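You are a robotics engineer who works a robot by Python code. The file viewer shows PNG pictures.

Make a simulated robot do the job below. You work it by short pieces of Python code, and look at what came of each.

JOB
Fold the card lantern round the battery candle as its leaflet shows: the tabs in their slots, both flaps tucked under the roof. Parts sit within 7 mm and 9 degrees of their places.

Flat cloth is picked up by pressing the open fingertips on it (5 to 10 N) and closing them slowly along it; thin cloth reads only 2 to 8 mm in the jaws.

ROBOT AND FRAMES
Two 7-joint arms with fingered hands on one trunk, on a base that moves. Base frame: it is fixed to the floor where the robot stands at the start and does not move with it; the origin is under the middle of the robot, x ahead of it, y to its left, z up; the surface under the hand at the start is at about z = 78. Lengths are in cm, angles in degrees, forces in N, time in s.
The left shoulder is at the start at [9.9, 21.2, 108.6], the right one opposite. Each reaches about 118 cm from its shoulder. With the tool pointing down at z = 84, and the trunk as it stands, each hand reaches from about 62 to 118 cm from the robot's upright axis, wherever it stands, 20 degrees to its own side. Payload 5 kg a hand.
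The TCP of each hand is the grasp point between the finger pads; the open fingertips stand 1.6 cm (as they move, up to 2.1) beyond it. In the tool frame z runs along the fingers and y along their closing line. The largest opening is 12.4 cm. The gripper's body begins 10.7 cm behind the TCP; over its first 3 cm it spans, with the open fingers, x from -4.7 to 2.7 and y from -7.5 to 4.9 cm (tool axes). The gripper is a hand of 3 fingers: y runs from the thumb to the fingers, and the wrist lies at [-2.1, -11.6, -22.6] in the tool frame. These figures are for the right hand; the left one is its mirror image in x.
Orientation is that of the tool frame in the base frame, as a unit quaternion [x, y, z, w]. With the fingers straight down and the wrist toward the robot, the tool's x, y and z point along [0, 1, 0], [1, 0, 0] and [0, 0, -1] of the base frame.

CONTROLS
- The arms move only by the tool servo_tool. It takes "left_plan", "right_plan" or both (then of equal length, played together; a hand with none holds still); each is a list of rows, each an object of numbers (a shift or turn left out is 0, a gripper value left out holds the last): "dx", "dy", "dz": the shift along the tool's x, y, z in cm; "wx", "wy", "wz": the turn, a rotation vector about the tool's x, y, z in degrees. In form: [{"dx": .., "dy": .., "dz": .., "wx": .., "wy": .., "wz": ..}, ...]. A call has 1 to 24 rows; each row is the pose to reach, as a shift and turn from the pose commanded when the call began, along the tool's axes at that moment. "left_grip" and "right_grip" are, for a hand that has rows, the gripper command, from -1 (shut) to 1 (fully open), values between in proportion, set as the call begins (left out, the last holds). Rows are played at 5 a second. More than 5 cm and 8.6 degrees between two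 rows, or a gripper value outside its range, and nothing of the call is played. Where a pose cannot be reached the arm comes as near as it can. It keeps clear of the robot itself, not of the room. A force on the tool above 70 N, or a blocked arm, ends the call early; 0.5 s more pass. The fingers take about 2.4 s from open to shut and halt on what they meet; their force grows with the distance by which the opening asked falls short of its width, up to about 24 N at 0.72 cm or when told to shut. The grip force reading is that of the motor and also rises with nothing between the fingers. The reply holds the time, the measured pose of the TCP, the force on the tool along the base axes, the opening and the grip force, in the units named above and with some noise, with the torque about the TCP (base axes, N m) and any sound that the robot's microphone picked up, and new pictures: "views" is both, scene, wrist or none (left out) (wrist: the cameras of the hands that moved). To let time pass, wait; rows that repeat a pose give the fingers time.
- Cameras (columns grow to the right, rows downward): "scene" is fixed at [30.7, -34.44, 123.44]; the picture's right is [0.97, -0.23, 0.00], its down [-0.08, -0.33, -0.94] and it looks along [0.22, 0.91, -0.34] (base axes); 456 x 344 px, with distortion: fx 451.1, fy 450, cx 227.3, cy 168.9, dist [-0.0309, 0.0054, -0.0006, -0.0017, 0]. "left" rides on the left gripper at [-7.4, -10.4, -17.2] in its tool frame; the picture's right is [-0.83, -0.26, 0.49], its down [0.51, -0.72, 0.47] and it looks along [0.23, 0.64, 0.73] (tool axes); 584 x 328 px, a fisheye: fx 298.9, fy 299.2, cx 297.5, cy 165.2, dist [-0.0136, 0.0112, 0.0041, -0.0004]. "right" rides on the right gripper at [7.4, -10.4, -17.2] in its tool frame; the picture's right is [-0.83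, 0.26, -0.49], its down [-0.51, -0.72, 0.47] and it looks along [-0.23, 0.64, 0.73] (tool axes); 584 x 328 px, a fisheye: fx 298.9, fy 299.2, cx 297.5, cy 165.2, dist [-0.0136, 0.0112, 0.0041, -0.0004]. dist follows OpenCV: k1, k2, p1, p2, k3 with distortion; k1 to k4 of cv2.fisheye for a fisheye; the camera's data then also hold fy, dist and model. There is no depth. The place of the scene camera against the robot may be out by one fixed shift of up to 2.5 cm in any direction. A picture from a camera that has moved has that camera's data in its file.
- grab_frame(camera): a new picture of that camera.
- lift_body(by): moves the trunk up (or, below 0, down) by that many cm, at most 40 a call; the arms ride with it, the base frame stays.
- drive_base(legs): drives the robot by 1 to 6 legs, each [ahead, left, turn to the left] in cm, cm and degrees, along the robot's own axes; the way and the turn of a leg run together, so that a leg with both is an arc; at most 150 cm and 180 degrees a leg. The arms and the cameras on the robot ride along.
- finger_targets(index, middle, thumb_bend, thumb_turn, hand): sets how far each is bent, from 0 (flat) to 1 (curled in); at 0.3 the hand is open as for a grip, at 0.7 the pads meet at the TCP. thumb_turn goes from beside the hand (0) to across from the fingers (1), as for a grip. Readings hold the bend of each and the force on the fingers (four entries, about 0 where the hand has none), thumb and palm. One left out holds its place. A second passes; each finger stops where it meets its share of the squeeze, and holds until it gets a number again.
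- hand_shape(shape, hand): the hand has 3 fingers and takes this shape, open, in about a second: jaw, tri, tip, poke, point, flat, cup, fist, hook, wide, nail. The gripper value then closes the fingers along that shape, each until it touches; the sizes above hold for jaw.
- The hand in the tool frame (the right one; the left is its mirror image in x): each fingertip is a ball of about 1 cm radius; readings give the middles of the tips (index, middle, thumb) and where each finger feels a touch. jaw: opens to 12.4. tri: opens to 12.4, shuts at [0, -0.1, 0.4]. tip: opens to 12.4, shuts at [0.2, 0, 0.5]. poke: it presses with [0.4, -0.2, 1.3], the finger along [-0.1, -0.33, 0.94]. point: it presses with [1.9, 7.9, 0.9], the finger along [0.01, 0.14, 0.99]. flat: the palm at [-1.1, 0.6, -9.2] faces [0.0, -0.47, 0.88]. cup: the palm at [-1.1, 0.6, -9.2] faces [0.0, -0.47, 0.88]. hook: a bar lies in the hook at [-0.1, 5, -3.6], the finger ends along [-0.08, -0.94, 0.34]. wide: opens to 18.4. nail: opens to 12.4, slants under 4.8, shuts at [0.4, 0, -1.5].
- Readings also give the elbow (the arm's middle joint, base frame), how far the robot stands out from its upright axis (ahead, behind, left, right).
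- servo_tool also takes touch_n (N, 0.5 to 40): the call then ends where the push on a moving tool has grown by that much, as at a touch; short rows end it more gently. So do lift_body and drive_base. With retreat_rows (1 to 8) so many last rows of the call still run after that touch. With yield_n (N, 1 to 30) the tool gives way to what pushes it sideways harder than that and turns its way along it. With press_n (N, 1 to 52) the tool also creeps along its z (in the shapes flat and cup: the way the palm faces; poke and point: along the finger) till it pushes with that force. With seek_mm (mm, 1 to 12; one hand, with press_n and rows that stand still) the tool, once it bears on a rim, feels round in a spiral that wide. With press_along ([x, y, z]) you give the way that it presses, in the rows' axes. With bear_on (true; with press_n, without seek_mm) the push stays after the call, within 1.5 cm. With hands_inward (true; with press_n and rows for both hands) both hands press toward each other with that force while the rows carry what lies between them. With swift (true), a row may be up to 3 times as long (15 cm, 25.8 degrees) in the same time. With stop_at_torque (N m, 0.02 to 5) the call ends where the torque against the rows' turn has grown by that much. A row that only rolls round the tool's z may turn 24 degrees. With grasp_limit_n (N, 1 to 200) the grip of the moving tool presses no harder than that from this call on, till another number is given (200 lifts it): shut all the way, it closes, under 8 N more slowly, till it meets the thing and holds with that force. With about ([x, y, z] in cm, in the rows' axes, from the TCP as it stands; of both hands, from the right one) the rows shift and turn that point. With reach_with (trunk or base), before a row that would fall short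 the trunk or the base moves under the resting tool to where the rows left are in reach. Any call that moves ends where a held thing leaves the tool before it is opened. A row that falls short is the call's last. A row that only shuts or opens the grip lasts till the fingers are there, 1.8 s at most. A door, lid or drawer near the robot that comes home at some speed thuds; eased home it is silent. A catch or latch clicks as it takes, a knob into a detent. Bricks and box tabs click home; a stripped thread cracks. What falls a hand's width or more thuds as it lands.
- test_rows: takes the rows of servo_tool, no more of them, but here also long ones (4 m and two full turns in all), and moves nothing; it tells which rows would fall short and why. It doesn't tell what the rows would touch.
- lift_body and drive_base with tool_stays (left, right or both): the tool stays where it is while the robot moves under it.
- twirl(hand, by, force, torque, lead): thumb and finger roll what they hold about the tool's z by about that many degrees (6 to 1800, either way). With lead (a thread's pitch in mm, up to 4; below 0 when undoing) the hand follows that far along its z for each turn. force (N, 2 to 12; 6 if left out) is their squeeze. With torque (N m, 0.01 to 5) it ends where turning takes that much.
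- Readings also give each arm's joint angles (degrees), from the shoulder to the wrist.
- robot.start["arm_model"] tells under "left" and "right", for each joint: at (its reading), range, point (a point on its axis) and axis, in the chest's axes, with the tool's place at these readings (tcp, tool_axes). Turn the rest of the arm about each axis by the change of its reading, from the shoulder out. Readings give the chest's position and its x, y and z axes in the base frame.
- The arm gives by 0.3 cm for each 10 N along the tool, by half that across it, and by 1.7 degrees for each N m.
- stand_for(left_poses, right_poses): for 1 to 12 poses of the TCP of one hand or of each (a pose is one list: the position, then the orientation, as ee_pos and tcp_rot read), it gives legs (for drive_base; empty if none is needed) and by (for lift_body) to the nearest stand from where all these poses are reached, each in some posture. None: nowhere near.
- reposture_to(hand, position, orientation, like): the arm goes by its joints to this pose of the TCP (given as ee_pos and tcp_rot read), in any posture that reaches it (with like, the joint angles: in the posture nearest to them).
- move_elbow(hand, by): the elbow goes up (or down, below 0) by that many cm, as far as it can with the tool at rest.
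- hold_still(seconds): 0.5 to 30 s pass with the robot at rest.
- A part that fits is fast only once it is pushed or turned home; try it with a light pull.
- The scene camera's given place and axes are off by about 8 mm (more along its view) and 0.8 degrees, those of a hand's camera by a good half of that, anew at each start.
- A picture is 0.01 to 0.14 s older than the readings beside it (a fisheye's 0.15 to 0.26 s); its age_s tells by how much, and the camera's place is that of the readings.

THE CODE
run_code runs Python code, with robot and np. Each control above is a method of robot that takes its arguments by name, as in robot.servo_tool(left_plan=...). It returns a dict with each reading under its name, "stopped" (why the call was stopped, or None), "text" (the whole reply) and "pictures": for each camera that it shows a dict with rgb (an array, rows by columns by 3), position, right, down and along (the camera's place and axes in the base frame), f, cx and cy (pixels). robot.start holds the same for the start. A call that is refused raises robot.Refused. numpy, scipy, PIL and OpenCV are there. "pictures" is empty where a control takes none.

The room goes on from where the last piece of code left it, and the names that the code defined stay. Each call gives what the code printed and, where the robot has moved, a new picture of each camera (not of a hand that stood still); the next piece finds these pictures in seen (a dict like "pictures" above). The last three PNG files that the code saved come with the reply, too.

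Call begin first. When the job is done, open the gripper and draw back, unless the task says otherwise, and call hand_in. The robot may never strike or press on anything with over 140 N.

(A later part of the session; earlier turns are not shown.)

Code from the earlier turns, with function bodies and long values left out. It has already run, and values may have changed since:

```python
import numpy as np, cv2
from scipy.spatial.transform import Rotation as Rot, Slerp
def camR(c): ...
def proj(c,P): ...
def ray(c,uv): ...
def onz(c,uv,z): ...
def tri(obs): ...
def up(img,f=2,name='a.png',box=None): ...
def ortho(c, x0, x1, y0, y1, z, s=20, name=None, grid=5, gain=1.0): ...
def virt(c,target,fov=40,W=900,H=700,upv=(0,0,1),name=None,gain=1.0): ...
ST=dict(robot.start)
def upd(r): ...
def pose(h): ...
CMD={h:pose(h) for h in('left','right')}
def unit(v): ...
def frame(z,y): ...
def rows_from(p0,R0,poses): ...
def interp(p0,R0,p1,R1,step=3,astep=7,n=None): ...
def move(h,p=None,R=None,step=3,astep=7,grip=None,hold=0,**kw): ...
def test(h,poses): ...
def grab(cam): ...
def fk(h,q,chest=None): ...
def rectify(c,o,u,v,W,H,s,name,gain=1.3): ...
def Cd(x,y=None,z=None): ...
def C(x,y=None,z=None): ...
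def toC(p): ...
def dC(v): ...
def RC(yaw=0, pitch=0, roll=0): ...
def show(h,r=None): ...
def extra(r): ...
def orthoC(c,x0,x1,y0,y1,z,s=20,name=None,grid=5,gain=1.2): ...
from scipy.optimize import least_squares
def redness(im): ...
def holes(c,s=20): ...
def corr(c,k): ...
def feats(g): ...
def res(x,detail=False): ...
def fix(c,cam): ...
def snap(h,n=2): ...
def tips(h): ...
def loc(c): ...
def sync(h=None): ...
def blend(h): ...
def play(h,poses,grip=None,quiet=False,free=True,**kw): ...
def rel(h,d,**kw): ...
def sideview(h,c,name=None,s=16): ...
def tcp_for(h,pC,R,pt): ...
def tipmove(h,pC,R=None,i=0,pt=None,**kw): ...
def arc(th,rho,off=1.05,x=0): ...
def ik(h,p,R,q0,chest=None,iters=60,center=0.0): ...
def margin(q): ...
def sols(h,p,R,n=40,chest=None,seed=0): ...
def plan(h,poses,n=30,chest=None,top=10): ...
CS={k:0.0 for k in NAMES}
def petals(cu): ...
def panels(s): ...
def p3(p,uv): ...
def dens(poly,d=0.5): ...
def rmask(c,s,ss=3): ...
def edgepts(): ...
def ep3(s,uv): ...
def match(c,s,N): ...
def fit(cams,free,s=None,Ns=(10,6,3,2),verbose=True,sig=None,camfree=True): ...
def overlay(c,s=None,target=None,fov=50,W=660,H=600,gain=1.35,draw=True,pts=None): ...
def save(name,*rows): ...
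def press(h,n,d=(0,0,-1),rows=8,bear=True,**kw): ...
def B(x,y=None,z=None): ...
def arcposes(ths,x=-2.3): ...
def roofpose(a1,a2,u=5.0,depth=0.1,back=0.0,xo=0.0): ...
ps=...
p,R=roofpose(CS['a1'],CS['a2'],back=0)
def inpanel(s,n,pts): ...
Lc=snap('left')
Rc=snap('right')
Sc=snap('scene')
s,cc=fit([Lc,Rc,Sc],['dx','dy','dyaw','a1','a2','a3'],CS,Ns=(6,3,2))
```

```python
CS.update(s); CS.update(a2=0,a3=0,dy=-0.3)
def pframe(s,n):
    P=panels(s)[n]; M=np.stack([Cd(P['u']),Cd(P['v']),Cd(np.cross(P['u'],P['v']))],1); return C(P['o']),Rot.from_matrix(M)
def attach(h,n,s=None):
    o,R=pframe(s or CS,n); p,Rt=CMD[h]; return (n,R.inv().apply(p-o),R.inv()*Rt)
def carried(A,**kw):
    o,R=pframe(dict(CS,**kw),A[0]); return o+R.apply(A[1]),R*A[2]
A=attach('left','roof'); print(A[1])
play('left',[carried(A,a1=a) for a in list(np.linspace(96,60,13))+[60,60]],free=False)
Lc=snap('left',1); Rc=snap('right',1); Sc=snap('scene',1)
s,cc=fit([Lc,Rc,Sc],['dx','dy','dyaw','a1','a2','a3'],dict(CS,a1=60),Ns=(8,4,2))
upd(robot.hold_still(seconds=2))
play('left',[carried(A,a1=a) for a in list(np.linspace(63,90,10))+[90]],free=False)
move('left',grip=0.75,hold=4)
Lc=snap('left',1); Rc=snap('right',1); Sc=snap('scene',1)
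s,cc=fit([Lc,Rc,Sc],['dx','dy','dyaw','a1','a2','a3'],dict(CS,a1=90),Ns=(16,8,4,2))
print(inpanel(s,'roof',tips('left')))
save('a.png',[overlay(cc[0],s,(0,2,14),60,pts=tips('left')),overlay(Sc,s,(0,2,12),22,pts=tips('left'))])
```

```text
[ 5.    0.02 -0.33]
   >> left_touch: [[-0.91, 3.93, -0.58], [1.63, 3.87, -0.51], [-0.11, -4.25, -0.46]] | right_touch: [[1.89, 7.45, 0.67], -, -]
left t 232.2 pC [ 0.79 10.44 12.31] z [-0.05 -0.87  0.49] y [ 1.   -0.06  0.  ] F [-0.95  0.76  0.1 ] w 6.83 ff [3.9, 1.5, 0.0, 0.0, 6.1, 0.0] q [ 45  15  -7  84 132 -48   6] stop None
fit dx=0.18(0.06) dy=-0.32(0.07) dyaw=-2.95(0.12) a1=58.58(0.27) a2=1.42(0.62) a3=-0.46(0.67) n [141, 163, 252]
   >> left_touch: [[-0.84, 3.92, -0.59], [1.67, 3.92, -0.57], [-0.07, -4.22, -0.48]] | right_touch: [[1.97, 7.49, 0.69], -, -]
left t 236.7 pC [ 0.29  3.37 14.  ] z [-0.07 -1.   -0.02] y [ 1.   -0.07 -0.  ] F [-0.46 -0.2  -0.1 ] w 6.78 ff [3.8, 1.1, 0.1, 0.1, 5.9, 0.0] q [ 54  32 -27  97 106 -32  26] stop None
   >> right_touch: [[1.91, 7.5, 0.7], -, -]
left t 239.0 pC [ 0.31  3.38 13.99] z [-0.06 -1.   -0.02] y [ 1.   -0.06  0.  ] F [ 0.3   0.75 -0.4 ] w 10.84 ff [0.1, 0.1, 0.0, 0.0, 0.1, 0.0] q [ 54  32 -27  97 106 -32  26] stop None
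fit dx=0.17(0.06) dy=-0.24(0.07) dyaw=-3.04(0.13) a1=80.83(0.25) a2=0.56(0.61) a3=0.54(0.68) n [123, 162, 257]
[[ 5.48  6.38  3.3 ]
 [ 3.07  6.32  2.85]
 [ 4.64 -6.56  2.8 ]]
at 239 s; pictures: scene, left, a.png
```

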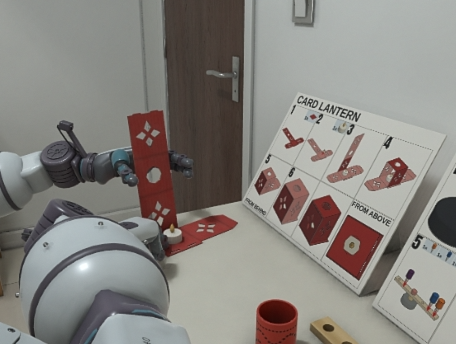

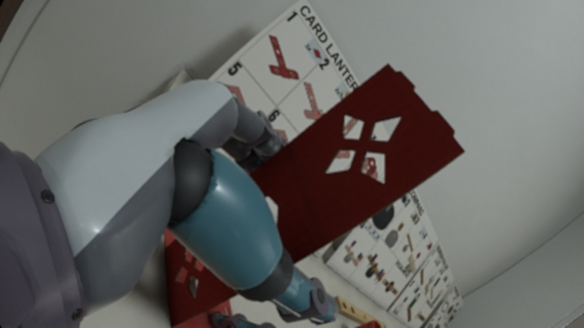

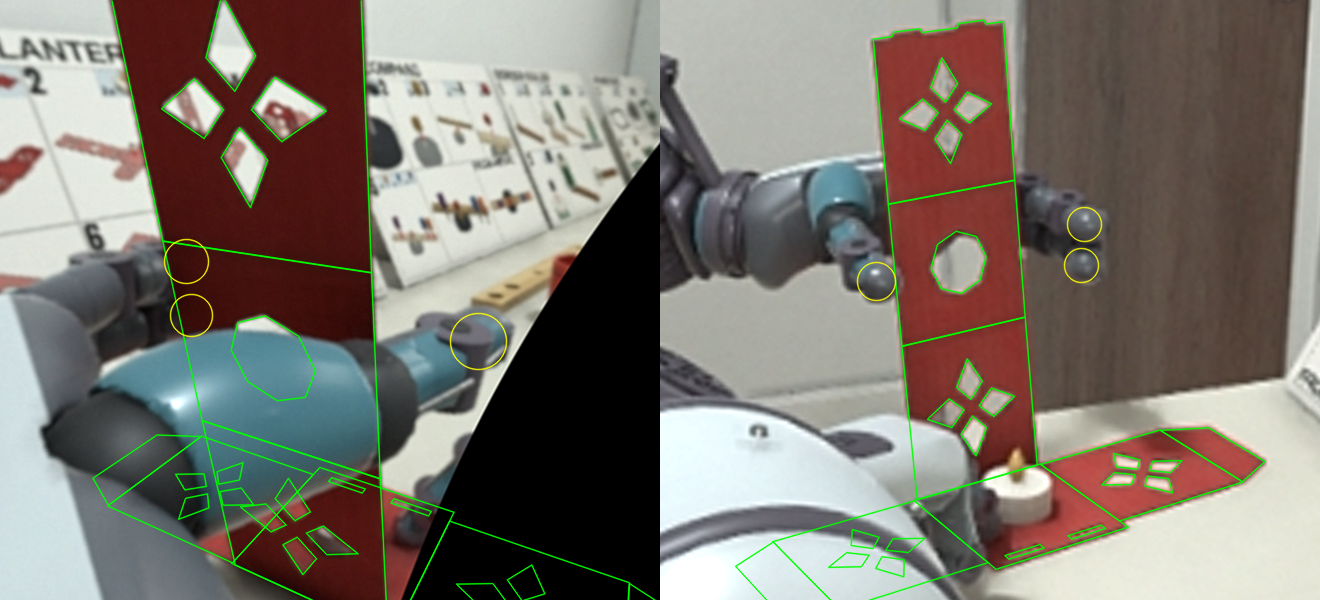

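```python
def simc(par,r,segs,gr=1.0):
    ty,tau,g,ti=par; dt=0.02
    def free(r):
        th=r
        for i in range(8): th=r-gr*g*np.cos(np.radians(th))
        return th
    th=free(r)
    for to,rate,hold,mode in segs:
        n=int(abs(to-th)/rate/dt); path=list(np.linspace(th,to,max(n,1)))+[to]*int(hold/dt)
        for t in path:
            th=max(t,free(r)) if mode=='push' else t
            e=th-r
            if abs(e)>ti: r+=np.sign(e)*(abs(e)-ti); e=th-r
            r+=np.sign(e)*max(abs(e)-ty,0)/tau*dt
    return r,free(r)
ex=[([(44.6,15,0.7,'push'),(88.4,15,0.6,'push'),(45,15,0.5,'push')],50.2),([(117.6,18.5,0.4,'push'),(63,15,0.5,'push')],76.7),([(130,16.5,2.6,'push'),(69,15,0.5,'push')],100.3),([(58.6,15,2.6,'grip'),(88.5,15,1.0,'grip')],80.8)]
def f(p):
    r=0;o=[]
    for sg,y in ex:
        r,fr=simc(list(p)+[200],r,sg); o.append(fr-y)
    return np.array(o)
for p0 in([5,5,8],[20,2,8]):
    so=least_squares(f,p0,diff_step=0.03); print(so.x,so.fun)
```

```text
[-0.84  7.43 -7.37] [-0.23 -0.08  0.48  2.39]
[ 3.39  6.44 -7.79] [-0.02 -0.45  0.61  2.47]
at 239 s; pictures: none, as the robot has not moved
```

```python
for g in (0,3,6,9):
  for p0 in([5,6,45],[15,3,45]):
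    def f(p):
        r=0;o=[]
        for sg,y in ex:
            r,fr=simc([p[0],p[1],g,p[2]],r,sg); o.append(fr-y)
        return np.array(o)
    so=least_squares(f,p0,diff_step=0.03,bounds=([0,.2,20],[35,30,90])); print(g,so.x,so.fun)
```

```text
0 [ 5.35  6.79 49.77] [-1.28  0.56  0.94  2.46]
0 [ 3.42  7.4  49.73] [-1.28  0.58  0.9   2.57]
3 [ 4.48  7.54 47.27] [-2.1   1.19  1.03  2.64]
3 [ 3.78  7.83 47.23] [-2.12  1.18  0.9   2.7 ]
6 [ 4.18  8.26 44.86] [-3.01  1.87  1.03  2.88]
6 [ 4.36  8.11 44.92] [-2.99  1.89  1.2   2.83]
9 [ 9.58  6.61 42.86] [-4.05  2.49  1.86  3.41]
9 [ 3.8   8.85 42.89] [-4.25  2.56  1.51  3.02]
at 239 s; pictures: none, as the robot has not moved
```

```python
CS.update(s); CS.update(a2=0,a3=0,dy=-0.28)
p,R=roofpose(CS['a1'],0,u=5.0,depth=-0.1); move('left',p,R,step=1,astep=3,hold=1,quiet=True)
move('left',grip=-1,hold=8,grasp_limit_n=7)
Lc=snap('left',1); Rc=snap('right',1); Sc=snap('scene',1)
s,cc=fit([Lc,Rc,Sc],['dx','dy','dyaw','a1','a2'],CS,Ns=(8,4,2))
CS.update(a1=s['a1']+s['a2']*0.35); A=attach('left','roof'); print(A[1])
play('left',[carried(A,a1=a) for a in list(np.linspace(CS['a1']+3,97,6))+[97]],free=False)
upd(robot.hold_still(seconds=20))
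Lc=snap('left',1); Rc=snap('right',1); Sc=snap('scene',1)
s,cc=fit([Lc,Rc,Sc],['dx','dy','dyaw','a1','a2','a3'],dict(CS,a1=97),Ns=(8,4,2))
move('left',grip=0.75,hold=4)
Lc=snap('left',1); Rc=snap('right',1); Sc=snap('scene',1)
s,cc=fit([Lc,Rc,Sc],['dx','dy','dyaw','a1','a2','a3'],dict(CS,a1=88),Ns=(16,8,4,2))
save('a.png',[overlay(cc[0],s,(0,2,14),60,pts=tips('left')),overlay(Sc,s,(0,2,12),22,pts=tips('left'))])
```

```text
>> left_touch: [[-0.89, 3.87, -0.49], [1.59, 3.81, -0.5], [0.06, -4.18, -0.53]] | right_touch: [[1.94, 7.48, 0.7], -, -]
left t 243.6 pC [ 0.56  5.85 14.  ] z [-0.06 -0.99  0.16] y [ 1.   -0.06  0.  ] F [-0.01 -0.22 -0.3 ] w 6.9 ff [4.3, 1.4, 0.0, 0.0, 6.7, 0.1] q [ 49  26 -19  93 116 -37  17] stop None
fit dx=0.19(0.06) dy=-0.26(0.07) dyaw=-3.09(0.13) a1=79.31(0.25) a2=0.71(0.41) n [122, 163, 252]
[ 5.01  0.01 -0.41]
   >> left_touch: [[-0.96, 3.7, -0.52], [1.54, 3.87, -0.66], [-0.06, -4.18, -0.56]] | right_touch: [[1.76, 7.48, 0.74], -, -]
left t 245.5 pC [ 0.34  1.52 13.84] z [-0.06 -0.99 -0.14] y [ 1.   -0.06 -0.  ] F [-0.67  1.06 -1.7 ] w 6.8 ff [4.3, 1.2, 0.1, 0.0, 5.9, 0.0] q [ 59  36 -35 100  96 -28  36] stop None
fit dx=0.18(0.06) dy=-0.29(0.07) dyaw=-3.07(0.13) a1=96.32(0.22) a2=0.44(0.55) a3=0.94(0.68) n [129, 170, 251]
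   >> right_touch: [[1.9, 7.52, 0.52], -, -]
left t 267.8 pC [ 0.38  1.52 13.86] z [-0.05 -0.99 -0.14] y [ 1.   -0.06  0.  ] F [-0.08  0.27  1.1 ] w 10.92 ff [0.1, 0.0, 0.1, 0.0, 0.0, 0.0] q [ 59  36 -35 100  96 -28  36] stop None
fit dx=0.19(0.06) dy=-0.28(0.07) dyaw=-2.98(0.13) a1=80.43(0.26) a2=0.45(0.63) a3=0.85(0.63) n [114, 162, 251]
at 268 s; pictures: scene, left, a.png
```

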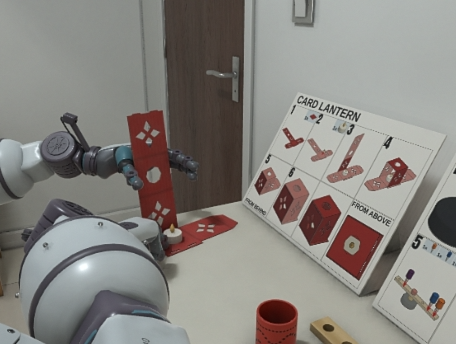

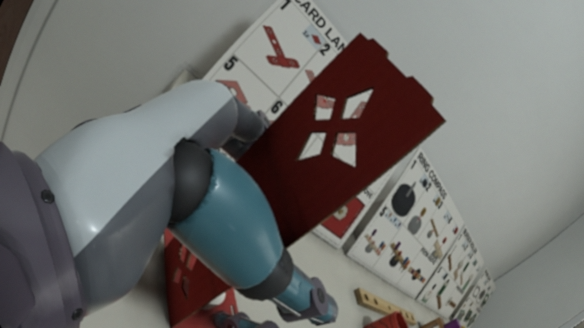

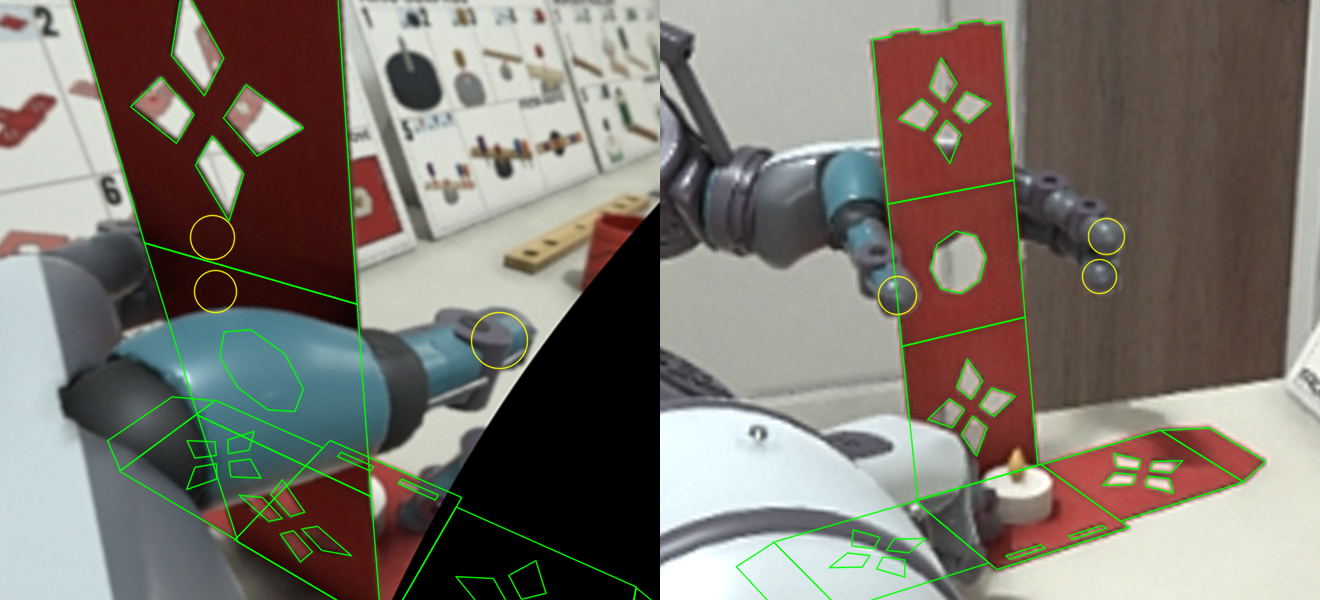

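```python
def look(free,Ns=(8,4,2),cams=('left','right','scene'),**kw):
    global Lc,Rc,Sc,cc
    cs=[snap(h,1) for h in cams]
    s,cc=fit(cs,free,dict(CS,**kw),Ns=Ns); return s
CS.update(s); CS.update(a2=0,a3=0)
p,R=roofpose(CS['a1'],0,u=5.0,depth=-0.1); move('left',p,R,step=1,astep=3,hold=1,quiet=True)
move('left',grip=-1,hold=8,grasp_limit_n=7)
s=look(['dx','dy','dyaw','a1','a2'])
CS.update(a1=s['a1']+s['a2']*0.35); A=attach('left','roof'); print(A[1])
play('left',[carried(A,a1=a) for a in list(np.linspace(CS['a1']+3,114,12))+[114]],free=False)
upd(robot.hold_still(seconds=8))
s=look(['dx','dy','dyaw','a1','a2','a3'],a1=114)
play('left',[carried(A,a1=a) for a in list(np.linspace(111,90,8))+[90]],free=False)
move('left',grip=0.75,hold=4)
s=look(['dx','dy','dyaw','a1','a2','a3'],Ns=(16,8,4,2),a1=88)
save('a.png',[overlay(cc[0],s,(0,2,14),60,pts=tips('left')),overlay(cc[2],s,(0,2,12),22,pts=tips('left'))])
```

```text
>> left_touch: [[-0.84, 3.73, -0.52], [1.53, 3.69, -0.4], [0.0, -4.23, -0.41]] | right_touch: [[1.95, 7.53, 0.59], -, -]
left t 273.0 pC [ 0.61  5.94 13.84] z [-0.05 -0.99  0.16] y [ 1.   -0.05 -0.  ] F [-0.6  -0.47 -0.1 ] w 6.85 ff [4.3, 1.8, 0.0, 0.0, 6.9, 0.0] q [ 49  27 -20  93 118 -36  16] stop None
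fit dx=0.21(0.06) dy=-0.25(0.07) dyaw=-2.70(0.13) a1=79.10(0.24) a2=0.99(0.40) n [121, 167, 251]
[ 4.99  0.01 -0.34]
   >> left_touch: [[-0.85, 3.81, -0.72], [1.62, 3.79, -0.58], [0.04, -4.16, -0.52]] | right_touch: [[1.97, 7.63, 0.55], -, -]
left t 276.1 pC [ 0.04 -2.19 12.74] z [-0.05 -0.91 -0.42] y [ 1.   -0.05 -0.  ] F [ 0.87  0.54 -0.1 ] w 6.58 ff [4.9, 1.1, 0.0, 0.0, 6.1, 0.0] q [ 68  39 -46 104  67 -33  61] stop None
fit dx=0.15(0.06) dy=-0.21(0.07) dyaw=-2.39(0.13) a1=112.38(0.17) a2=1.21(0.34) a3=0.58(0.51) n [114, 162, 238]
   >> left_touch: [[-0.89, 3.74, -0.99], -, [-0.11, -4.17, -0.72]] | right_touch: [[1.93, 7.5, 0.73], -, -]
left t 286.3 pC [ 0.29  3.42 13.9 ] z [-0.06 -1.   -0.02] y [ 1.   -0.06 -0.  ] F [-0.57  0.2   2.4 ] w 6.36 ff [4.0, 0.1, 0.0, 0.0, 5.0, 0.1] q [ 56  36 -32  97 110 -28  25] stop None
   >> right_touch: [[1.94, 7.49, 0.66], -, -]
left t 288.8 pC [ 0.26  3.29 13.92] z [-0.05 -1.   -0.02] y [ 1.   -0.05 -0.  ] F [1.04 0.22 0.5 ] w 10.86 ff [0.0, 0.0, 0.1, 0.0, 0.1, 0.0] q [ 56  36 -32  98 110 -28  25] stop None
fit dx=0.19(0.06) dy=-0.19(0.07) dyaw=-1.80(0.13) a1=83.52(0.24) a2=0.55(0.61) a3=0.29(0.70) n [127, 170, 257]
at 289 s; pictures: scene, left, a.png
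```

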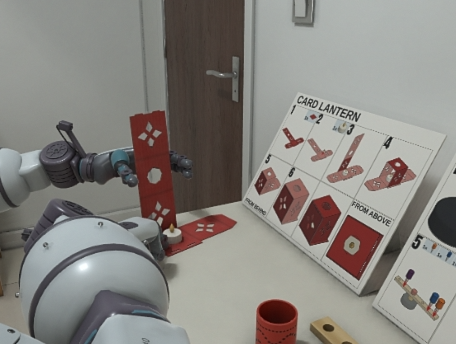

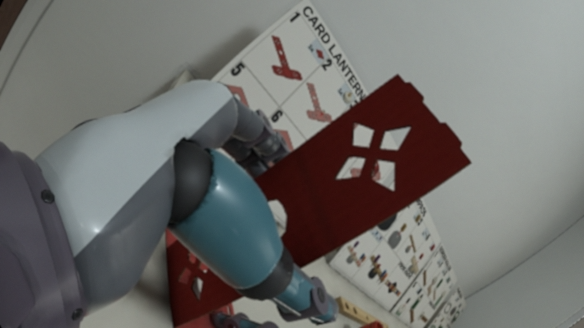

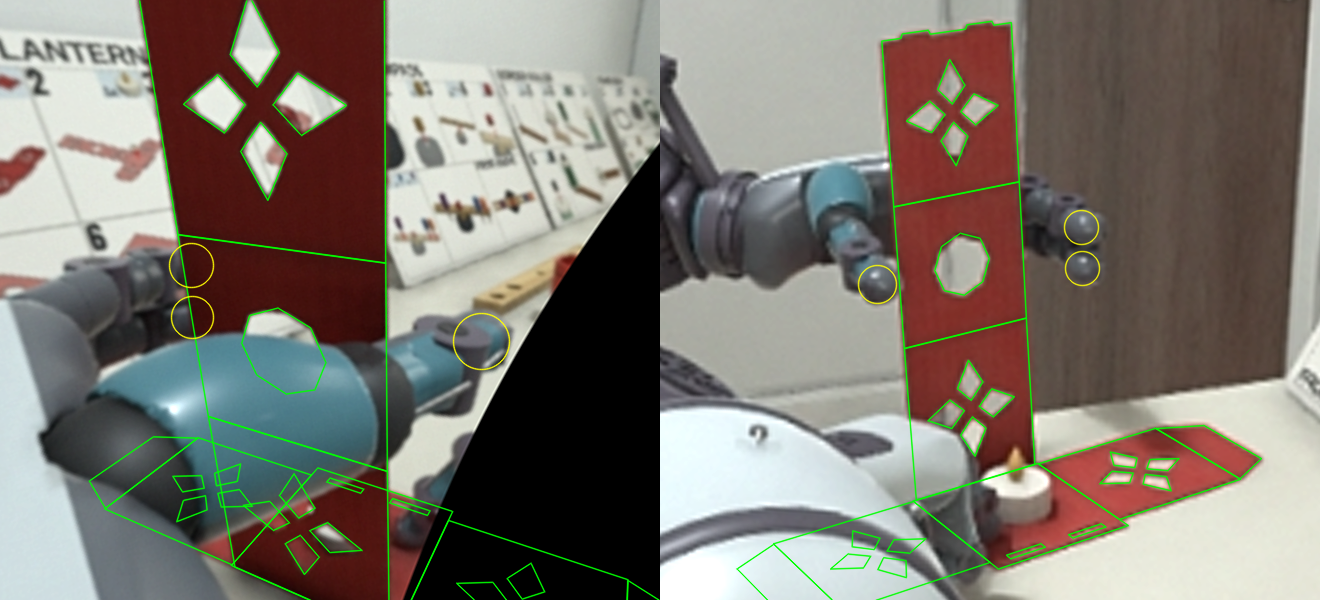

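```python
CS.update(s); CS.update(a2=0,a3=0,a1=83.7)
p,R=roofpose(CS['a1'],0,u=5.0,depth=-2.2); move('left',p,R,step=1,astep=3,hold=1,quiet=True)
move('left',grip=-1,hold=8,grasp_limit_n=7)
s=look(['dx','dy','dyaw','a1','a2'])
print(inpanel(s,'roof',tips('left')),ST['left_bend'])
upd(robot.hold_still(seconds=2)); extra(ST); show('left')
save('a.png',[overlay(cc[0],s,(0,2,14),60,pts=tips('left')),overlay(cc[2],s,(0,2,12),22,pts=tips('left'))])
```

```text
>> left_touch: [[-1.1, 3.87, -2.4], [1.68, 3.91, -2.32], [-0.1, -4.17, -2.57]] | right_touch: [[1.86, 7.5, 0.72], -, -]
left t 293.6 pC [ 0.26  3.16 14.09] z [-0.03 -0.99  0.11] y [ 1.   -0.03 -0.  ] F [-0.52  0.29  0.7 ] w 5.21 ff [4.6, 3.8, 0.0, 0.1, 9.2, 0.1] q [ 52  30 -27  96 115 -28  20] stop None
fit dx=0.23(0.06) dy=-0.15(0.07) dyaw=-1.76(0.13) a1=82.78(0.23) a2=0.80(0.38) n [117, 172, 245]
[[ 5.72  3.54  2.75]
 [ 3.26  2.2   2.88]
 [ 4.84 -4.37  2.69]] [0.54, 0.61, 0.5, 1.0]
   >> left_touch: [[-1.14, 3.89, -2.41], [1.57, 3.89, -2.38], [-0.09, -4.18, -2.53]] | right_touch: [[1.86, 7.47, 0.74], -, -]
left t 295.6 pC [ 0.26  3.16 14.09] z [-0.03 -0.99  0.11] y [ 1.   -0.03 -0.  ] F [-0.76  0.08 -0.3 ] w 5.21 ff [4.6, 3.9, 0.0, 0.1, 9.3, 0.1] q [ 52  30 -27  96 115 -28  20] stop None
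at 296 s; pictures: scene, right, left, a.png
```

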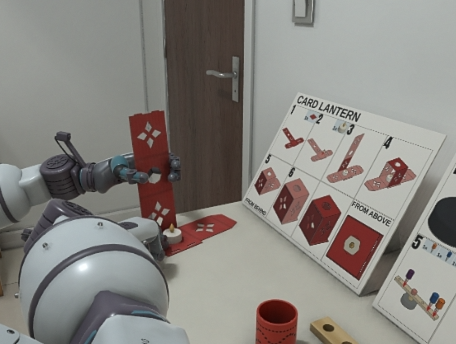

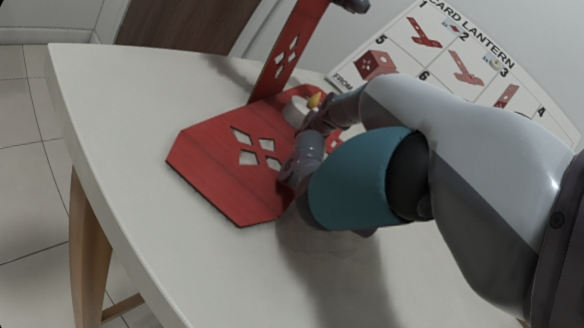

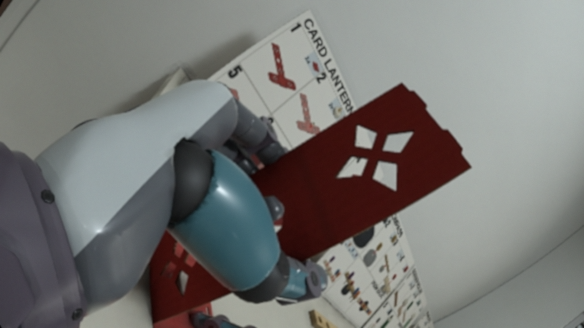

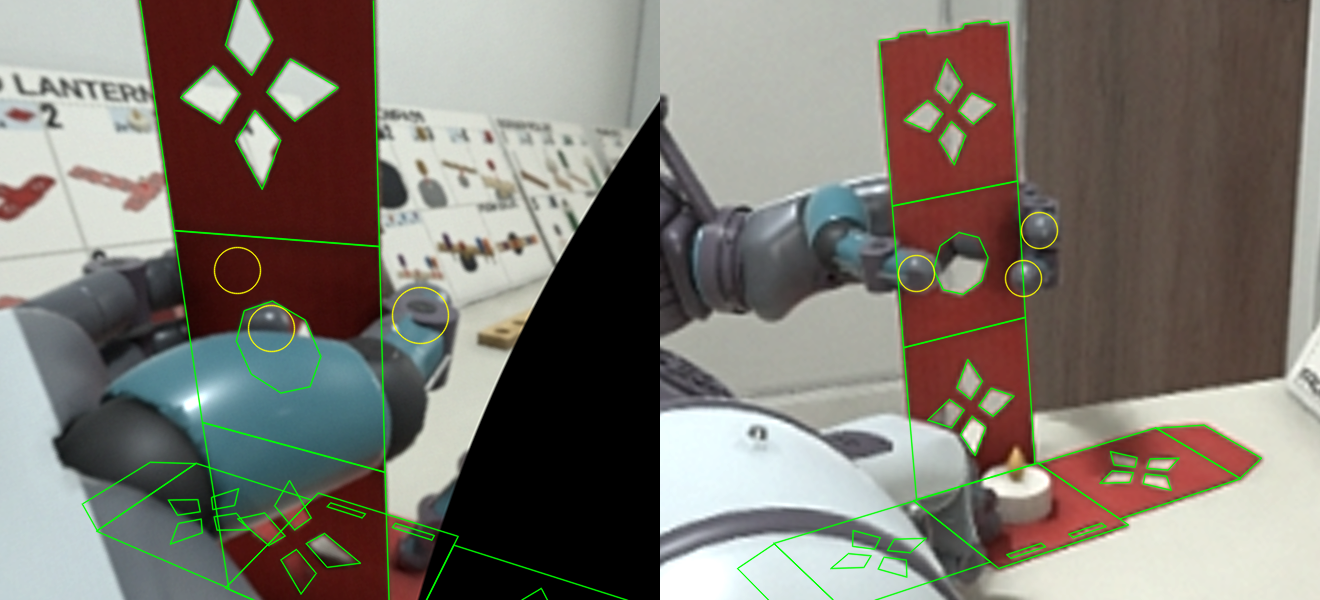

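```python
CS.update(s); CS.update(a1=83.1,a2=0,a3=0,dy=-0.18); A=attach('left','roof'); print(A[1])
play('left',[carried(A,a1=a) for a in list(np.linspace(86,121,12))+[121]],free=False)
upd(robot.hold_still(seconds=2.5))
s=look(['dx','dy','dyaw','a1','a2','a3'],a1=120)
play('left',[carried(A,a1=a) for a in list(np.linspace(118,90,9))+[90]],free=False)
upd(robot.hold_still(seconds=1))
s=look(['dx','dy','dyaw','a1','a2','a3'],a1=90)
play('left',[carried(A,a1=90-a*0.2,a2=a) for a in list(np.linspace(3,40,13))+[40,40]],free=False)
s=look(['dx','dy','dyaw','a1','a2','a3'],Ns=(16,8,4,2),a1=83,a2=37); show('right')
save('a.png',[overlay(cc[0],s,(0,0,12),70,pts=tips('left')),overlay(cc[2],s,(0,0,10),22,pts=tips('left'))])
```

```text
[ 4.98 -0.04 -2.35]
   >> left_touch: [[-1.12, 3.91, -2.34], [1.6, 3.84, -2.51], [0.07, -4.22, -2.51]] | right_touch: [[1.7, 7.45, 0.73], -, -]
left t 299.2 pC [ 0.06 -5.52 10.99] z [-0.03 -0.85 -0.52] y [ 1.   -0.03 -0.  ] F [-0.35  2.25  0.3 ] w 5.19 ff [4.6, 3.8, 0.0, 0.1, 9.2, 0.1] q [ 73  37 -53 105  54 -36  72] stop None
fit dx=0.14(0.06) dy=-0.19(0.07) dyaw=-1.80(0.14) a1=120.28(0.21) a2=1.08(0.53) a3=1.48(0.63) n [97, 123, 226]
   >> left_touch: [[-1.04, 3.85, -2.53], [1.6, 3.92, -2.52], [-0.04, -4.18, -2.56]] | right_touch: [[1.95, 7.57, 0.64], -, -]
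left t 304.2 pC [ 0.2  1.4 14.1] z [-0.03 -1.   -0.01] y [ 1.   -0.03  0.  ] F [ 0.41  0.12 -2.1 ] w 5.1 ff [4.9, 3.2, 0.0, 0.1, 8.8, 0.1] q [ 59  38 -39  98 114 -20  23] stop None
fit dx=0.27(0.06) dy=-0.16(0.07) dyaw=-1.51(0.14) a1=89.57(0.24) a2=1.06(0.59) a3=0.51(0.69) n [119, 166, 245]
   >> left_touch: [[-1.01, 3.87, -2.77], [1.66, 3.91, -2.43], [-0.08, -4.15, -2.51]] | right_touch: [[1.93, 7.48, 0.57], -, -]
left t 308.7 pC [ 0.08  0.38 12.11] z [-0.03 -0.84 -0.54] y [ 1.   -0.04 -0.  ] F [-1.96  0.18  2.4 ] w 5.05 ff [4.2, 4.3, 0.0, 0.0, 9.4, 0.1] q [ 80  46 -60 106  62 -31  70] stop None
fit dx=0.22(0.06) dy=-0.05(0.07) dyaw=-0.33(0.13) a1=86.24(0.23) a2=27.28(0.56) a3=0.87(0.67) n [89, 170, 243]
right t 308.7 pC [-9.68 -5.27 -1.64] z [ 0.32  0.09 -0.95] y [0.91 0.24 0.33] F [0.55 0.38 5.8 ] w 11.87 ff [6.0, 0.0, 0.1, 0.1, 0.1, 0.1] q [ 85  47 -85 123   4 -64  77] stop None
at 309 s; pictures: scene, right, left, a.png
```

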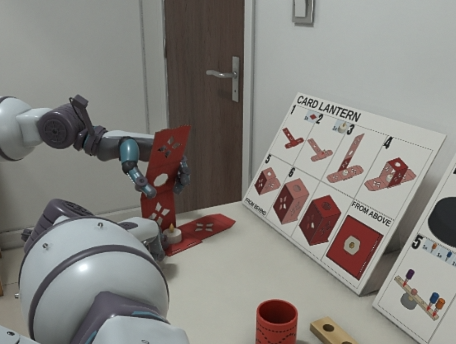

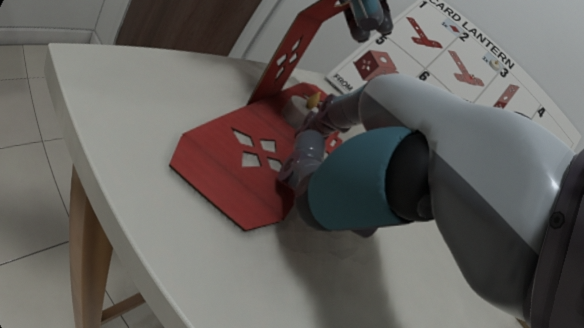

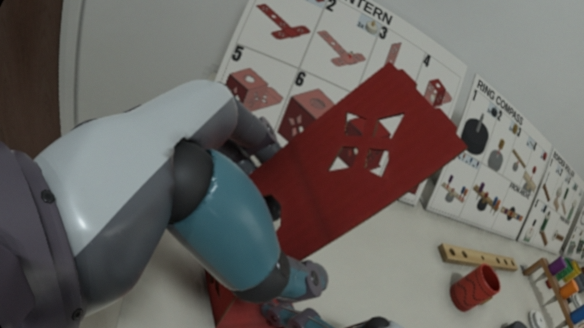

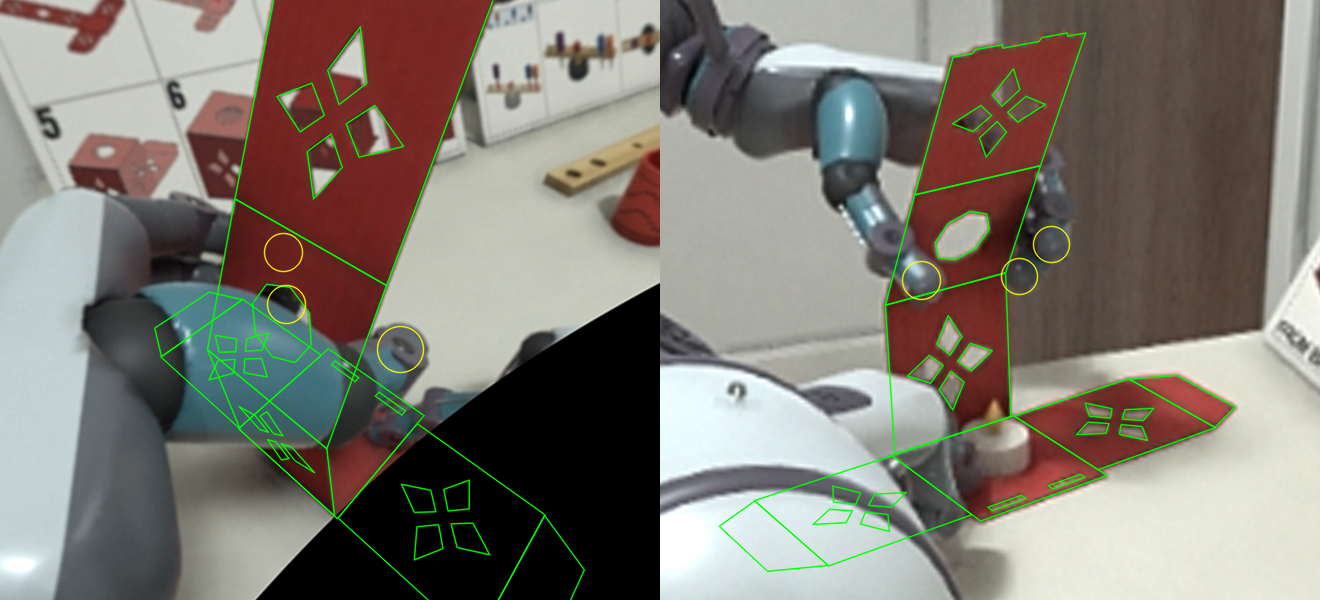

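```python
def stepto(h,n,free,hold=2,da=3.0,**tg):
    global s,A
    A=attach(h,n); N=int(np.ceil(max(max(abs(v-CS[k]) for k,v in tg.items()),abs(sum(v-CS[k] for k,v in tg.items())))/da))
    ps=[carried(A,**{k:CS[k]+(v-CS[k])*t for k,v in tg.items()}) for t in np.arange(1,N+1)/N]
    r=play(h,ps+[ps[-1]]*hold,free=False)
    s=look(free,Ns=(14,8,4,2),**tg); CS.update(s)
    A2=attach(h,n); print('  slip',A2[1]-A[1],np.degrees((A2[2]*A[2].inv()).as_rotvec()))
CS.update(s)
FR=['dx','dy','dyaw','a1','a2','a3']
stepto('left','roof',FR,a1=82,a2=55)
stepto('left','roof',FR,a1=80,a2=82)
show('right')
save('a.png',[overlay(cc[0],s,(0,-3,8),70,pts=tips('left')),overlay(cc[2],s,(0,0,8),22,pts=tips('left'))],[overlay(cc[1],s,(0,0,4),70,pts=tips('left')),overlay(cc[1],s,(0,0,4),70,draw=False)])
```

```text
>> left_touch: [[-1.06, 3.88, -2.81], [1.61, 3.88, -2.42], [0.0, -4.22, -2.62]] | right_touch: [[1.96, 7.6, 0.61], -, -]
left t 311.6 pC [ 0.18  0.26 10.04] z [-0.02 -0.55 -0.83] y [ 1.   -0.03 -0.01] F [-1.91 -0.76  0.3 ] w 5.04 ff [4.1, 3.1, 0.0, 0.0, 9.5, 0.1] q [ 88  42 -65 108  50 -54  74] stop None
fit dx=0.24(0.06) dy=-0.08(0.07) dyaw=-0.37(0.13) a1=80.59(0.19) a2=58.62(0.33) a3=-0.56(0.41) n [103, 203, 218]
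  slip [ 0.27 -0.02  0.07] [ 0.03 -2.21  0.03]
   >> left_touch: [[-1.13, 3.96, -2.86], [1.54, 3.91, -2.43], [-0.18, -4.18, -2.54]] | right_touch: [[1.93, 7.56, 0.61], -, -]
left t 314.6 pC [0.16 0.28 7.84] z [-0.02 -0.2  -0.98] y [ 1.   -0.02 -0.02] F [-1.47  0.25  0.5 ] w 5.04 ff [4.6, 2.9, 0.0, 0.0, 8.9, 0.1] q [ 96  36 -73 106  42 -73  72] stop None
fit dx=0.30(0.06) dy=0.02(0.07) dyaw=-0.54(0.13) a1=80.86(0.18) a2=79.95(0.28) a3=-0.57(0.40) n [104, 217, 198]
  slip [-0.09 -0.06 -0.1 ] [0.05 1.19 0.16]
right t 314.6 pC [-9.66 -5.24 -1.68] z [ 0.32  0.09 -0.95] y [0.91 0.24 0.33] F [1.77 0.5  6.2 ] w 11.87 ff [6.2, 0.1, 0.0, 0.0, 0.1, 0.0] q [ 84  47 -85 123   4 -64  77] stop None
at 315 s; pictures: scene, left, a.png
```

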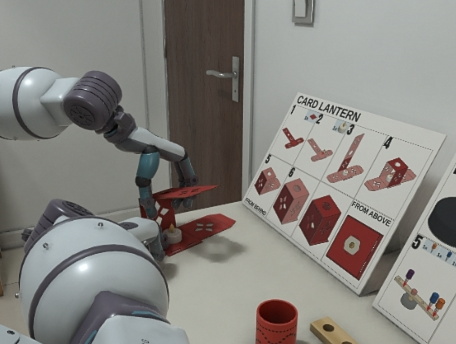

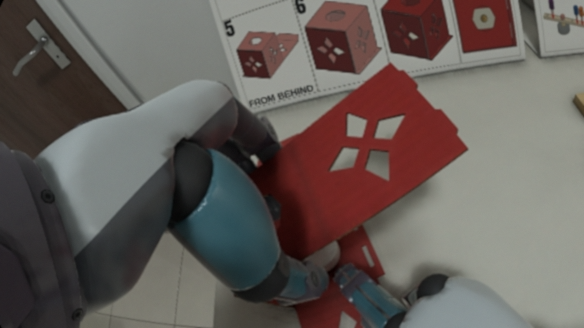

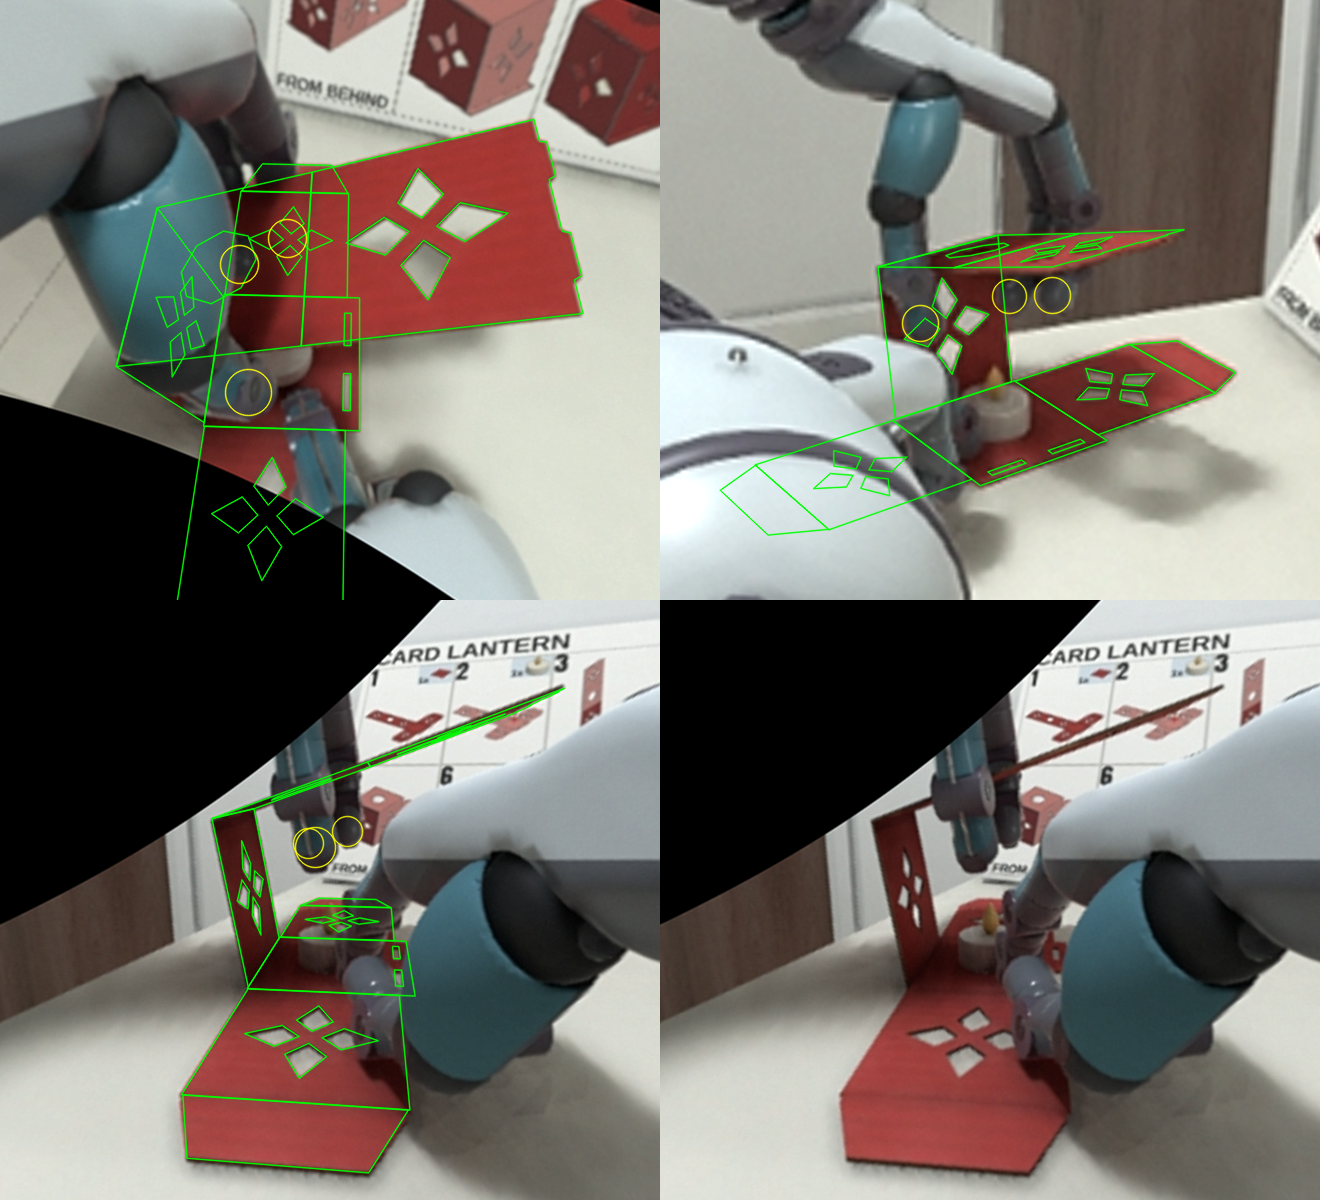

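```python
stepto('left','roof',FR,a1=78,a2=104)
print(inpanel(CS,'back',tips('left')))
stepto('left','roof',FR,a1=76,a2=120)
print(inpanel(CS,'back',tips('left')))
upd(robot.hold_still(seconds=3))
s=look(FR+['ry','dz'],Ns=(4,2)); show('right')
save('a.png',[overlay(cc[0],s,(0,-3,6),70,pts=tips('left')),overlay(cc[2],s,(0,0,6),22,pts=tips('left'))],[overlay(cc[1],s,(0,0,4),60,pts=tips('left')),overlay(cc[1],s,(0,0,4),60,draw=False)])
```

```text
>> left_touch: [[-1.13, 3.92, -2.89], [1.6, 3.9, -2.5], [-0.05, -4.11, -2.64]] | right_touch: [[1.92, 7.49, 0.76], -, -]
left t 316.9 pC [0.13 1.58 6.07] z [-0.02  0.17 -0.98] y [ 1.   -0.02 -0.02] F [-0.83  0.35  0.5 ] w 5.07 ff [4.3, 3.3, 0.0, 0.0, 8.9, 0.0] q [101  29 -82 103  37 -89  67] stop None
fit dx=0.27(0.06) dy=-0.00(0.07) dyaw=-0.66(0.13) a1=77.19(0.16) a2=104.50(0.31) a3=0.14(0.60) n [107, 205, 154]
  slip [0.09 0.03 0.01] [-0.    0.31  0.12]
[[ 4.5   3.35  4.44]
 [ 5.32  2.15  2.13]
 [ 5.13 -4.59  3.6 ]]
   >> left_touch: [[-1.07, 3.89, -2.85], [1.73, 3.93, -2.5], [-0.12, -4.19, -2.61]] | right_touch: [[1.85, 7.51, 0.61], -, -]
left t 318.6 pC [0.19 2.5  5.05] z [-0.02  0.41 -0.91] y [ 1.   -0.01 -0.02] F [-0.95 -1.3   0.5 ] w 5.04 ff [4.2, 4.5, 0.1, 0.0, 8.9, 0.0] q [104  24 -88  99  34 -98  64] stop None
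fit dx=0.34(0.07) dy=0.07(0.07) dyaw=-0.92(0.13) a1=76.40(0.17) a2=119.67(0.25) a3=-0.12(0.53) n [99, 191, 98]
  slip [ 0.02 -0.08 -0.01] [-0.07 -0.07  0.24]
[[ 3.5   3.33  3.19]
 [ 4.9   2.12  1.18]
 [ 4.31 -4.62  2.59]]
fit dx=0.35(0.07) dy=0.05(0.08) dyaw=-0.90(0.13) a1=75.94(0.17) a2=119.34(0.27) a3=0.10(0.55) ry=-0.05(0.12) dz=-0.04(0.07) n [95, 191, 104]
right t 321.6 pC [-9.82 -5.18 -1.62] z [ 0.32  0.09 -0.94] y [0.91 0.24 0.33] F [1.05 0.45 7.4 ] w 0.01 ff [7.4, 0.0, 0.0, 0.1, 0.1, 0.0] q [ 84  47 -85 123   4 -64  77] stop None
at 322 s; pictures: scene, right, left, a.png
```

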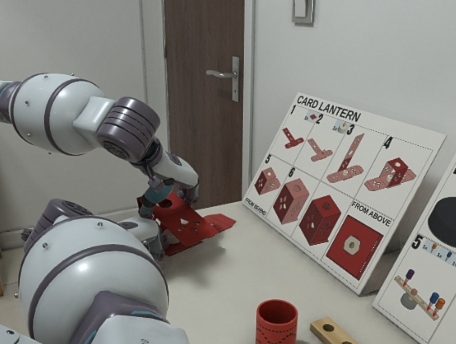

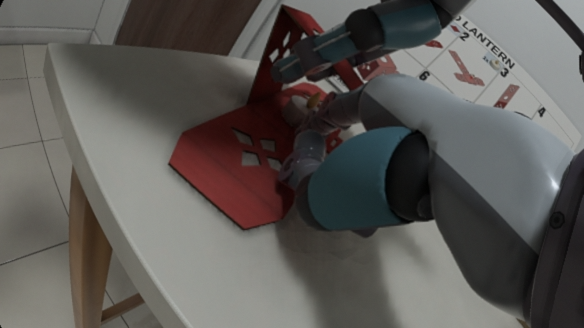

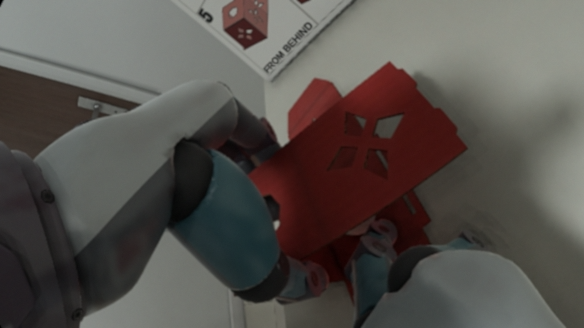

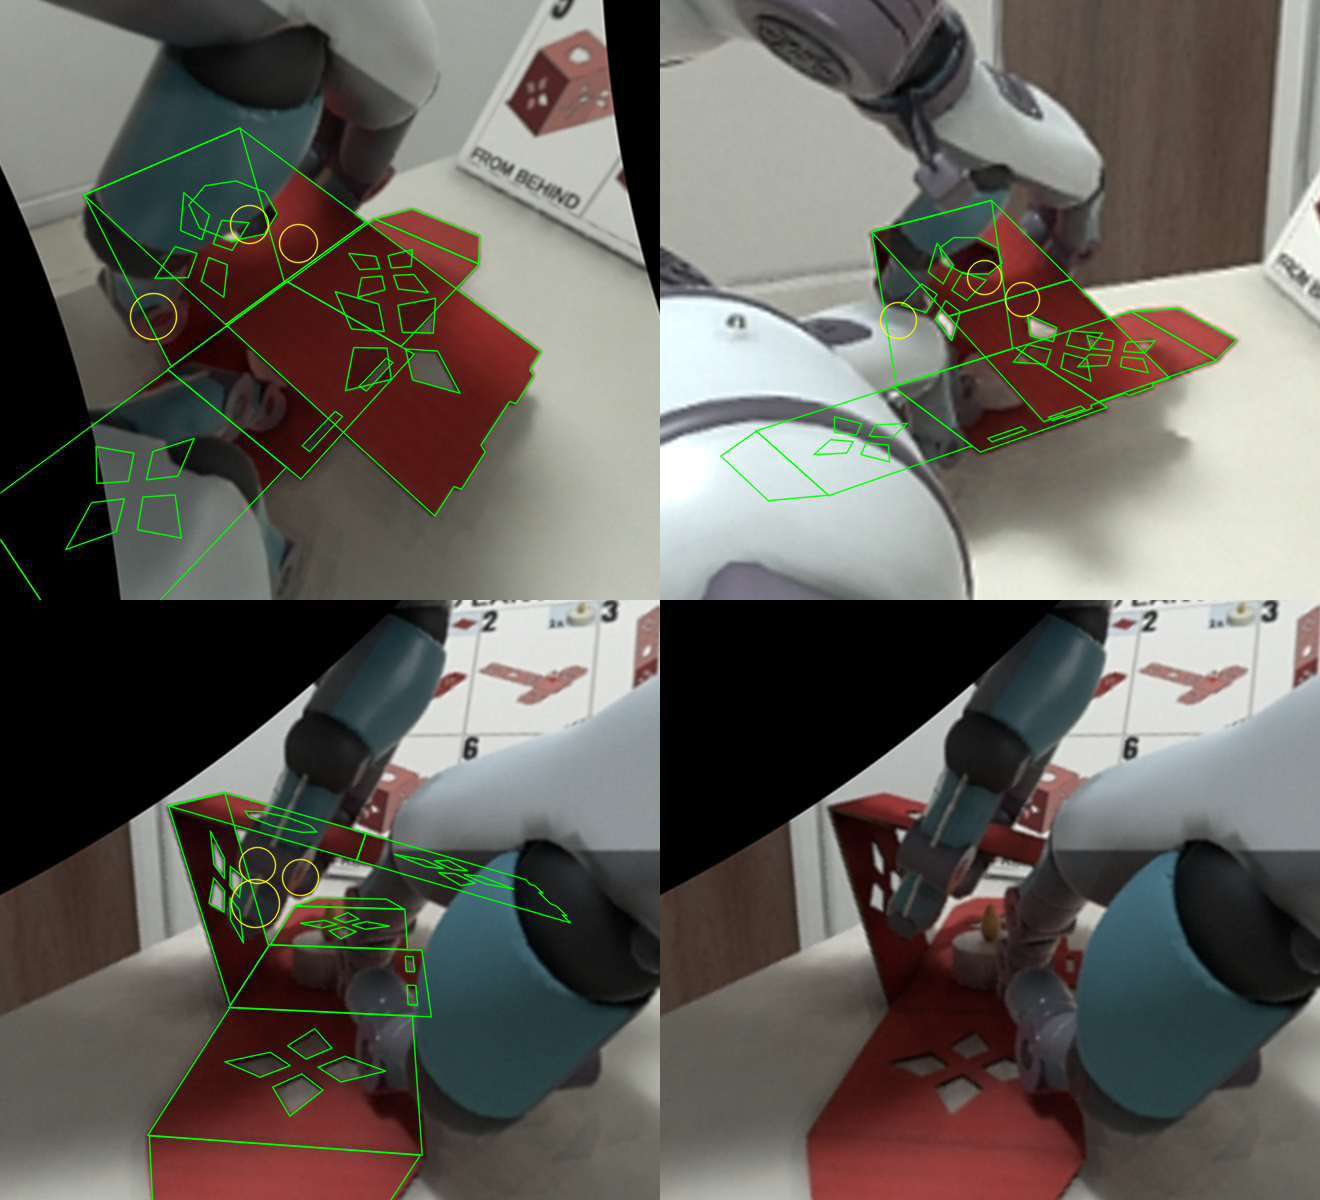

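```python
stepto('left','roof',FR,a1=88,a2=90)
move('left',grip=0.75,hold=5)
s=look(FR,Ns=(20,12,6,3,2)); CS.update(s)
save('a.png',[overlay(cc[0],s,(0,-3,6),70,pts=tips('left')),overlay(cc[2],s,(0,0,6),22,pts=tips('left'))],[overlay(cc[1],s,(0,0,4),60,pts=tips('left')),overlay(cc[1],s,(0,0,4),60,draw=False)])
```

```text
>> left_touch: [[-1.03, 3.86, -2.97], [1.61, 3.84, -2.41], [0.05, -4.24, -2.6]] | right_touch: [[1.84, 7.52, 0.74], -, -]
left t 324.3 pC [ 0.13 -0.22  6.56] z [-0.02  0.11 -0.99] y [ 1.   -0.02 -0.02] F [-1.31 -0.3  -0.4 ] w 5.06 ff [4.7, 3.6, 0.0, 0.0, 9.2, 0.0] q [101  29 -80 103  38 -87  68] stop None
fit dx=0.34(0.06) dy=-0.03(0.07) dyaw=-0.82(0.13) a1=87.50(0.16) a2=90.39(0.28) a3=-0.05(0.51) n [113, 203, 166]
  slip [-0.02  0.   -0.01] [-0.    0.11 -0.1 ]
   >> right_touch: [[1.75, 7.55, 0.71], -, -]
left t 327.1 pC [ 0.16 -0.19  6.58] z [-0.02  0.11 -0.99] y [ 1.   -0.02 -0.02] F [-0.62  0.12 -0.5 ] w 10.69 ff [0.0, 0.0, 0.0, 0.0, 0.0, 0.0] q [101  29 -80 103  38 -87  69] stop None
fit dx=0.33(0.06) dy=-0.02(0.07) dyaw=-0.99(0.13) a1=88.05(0.16) a2=89.65(0.31) a3=0.37(0.54) n [106, 196, 166]
at 327 s; pictures: scene, right, left, a.png
```

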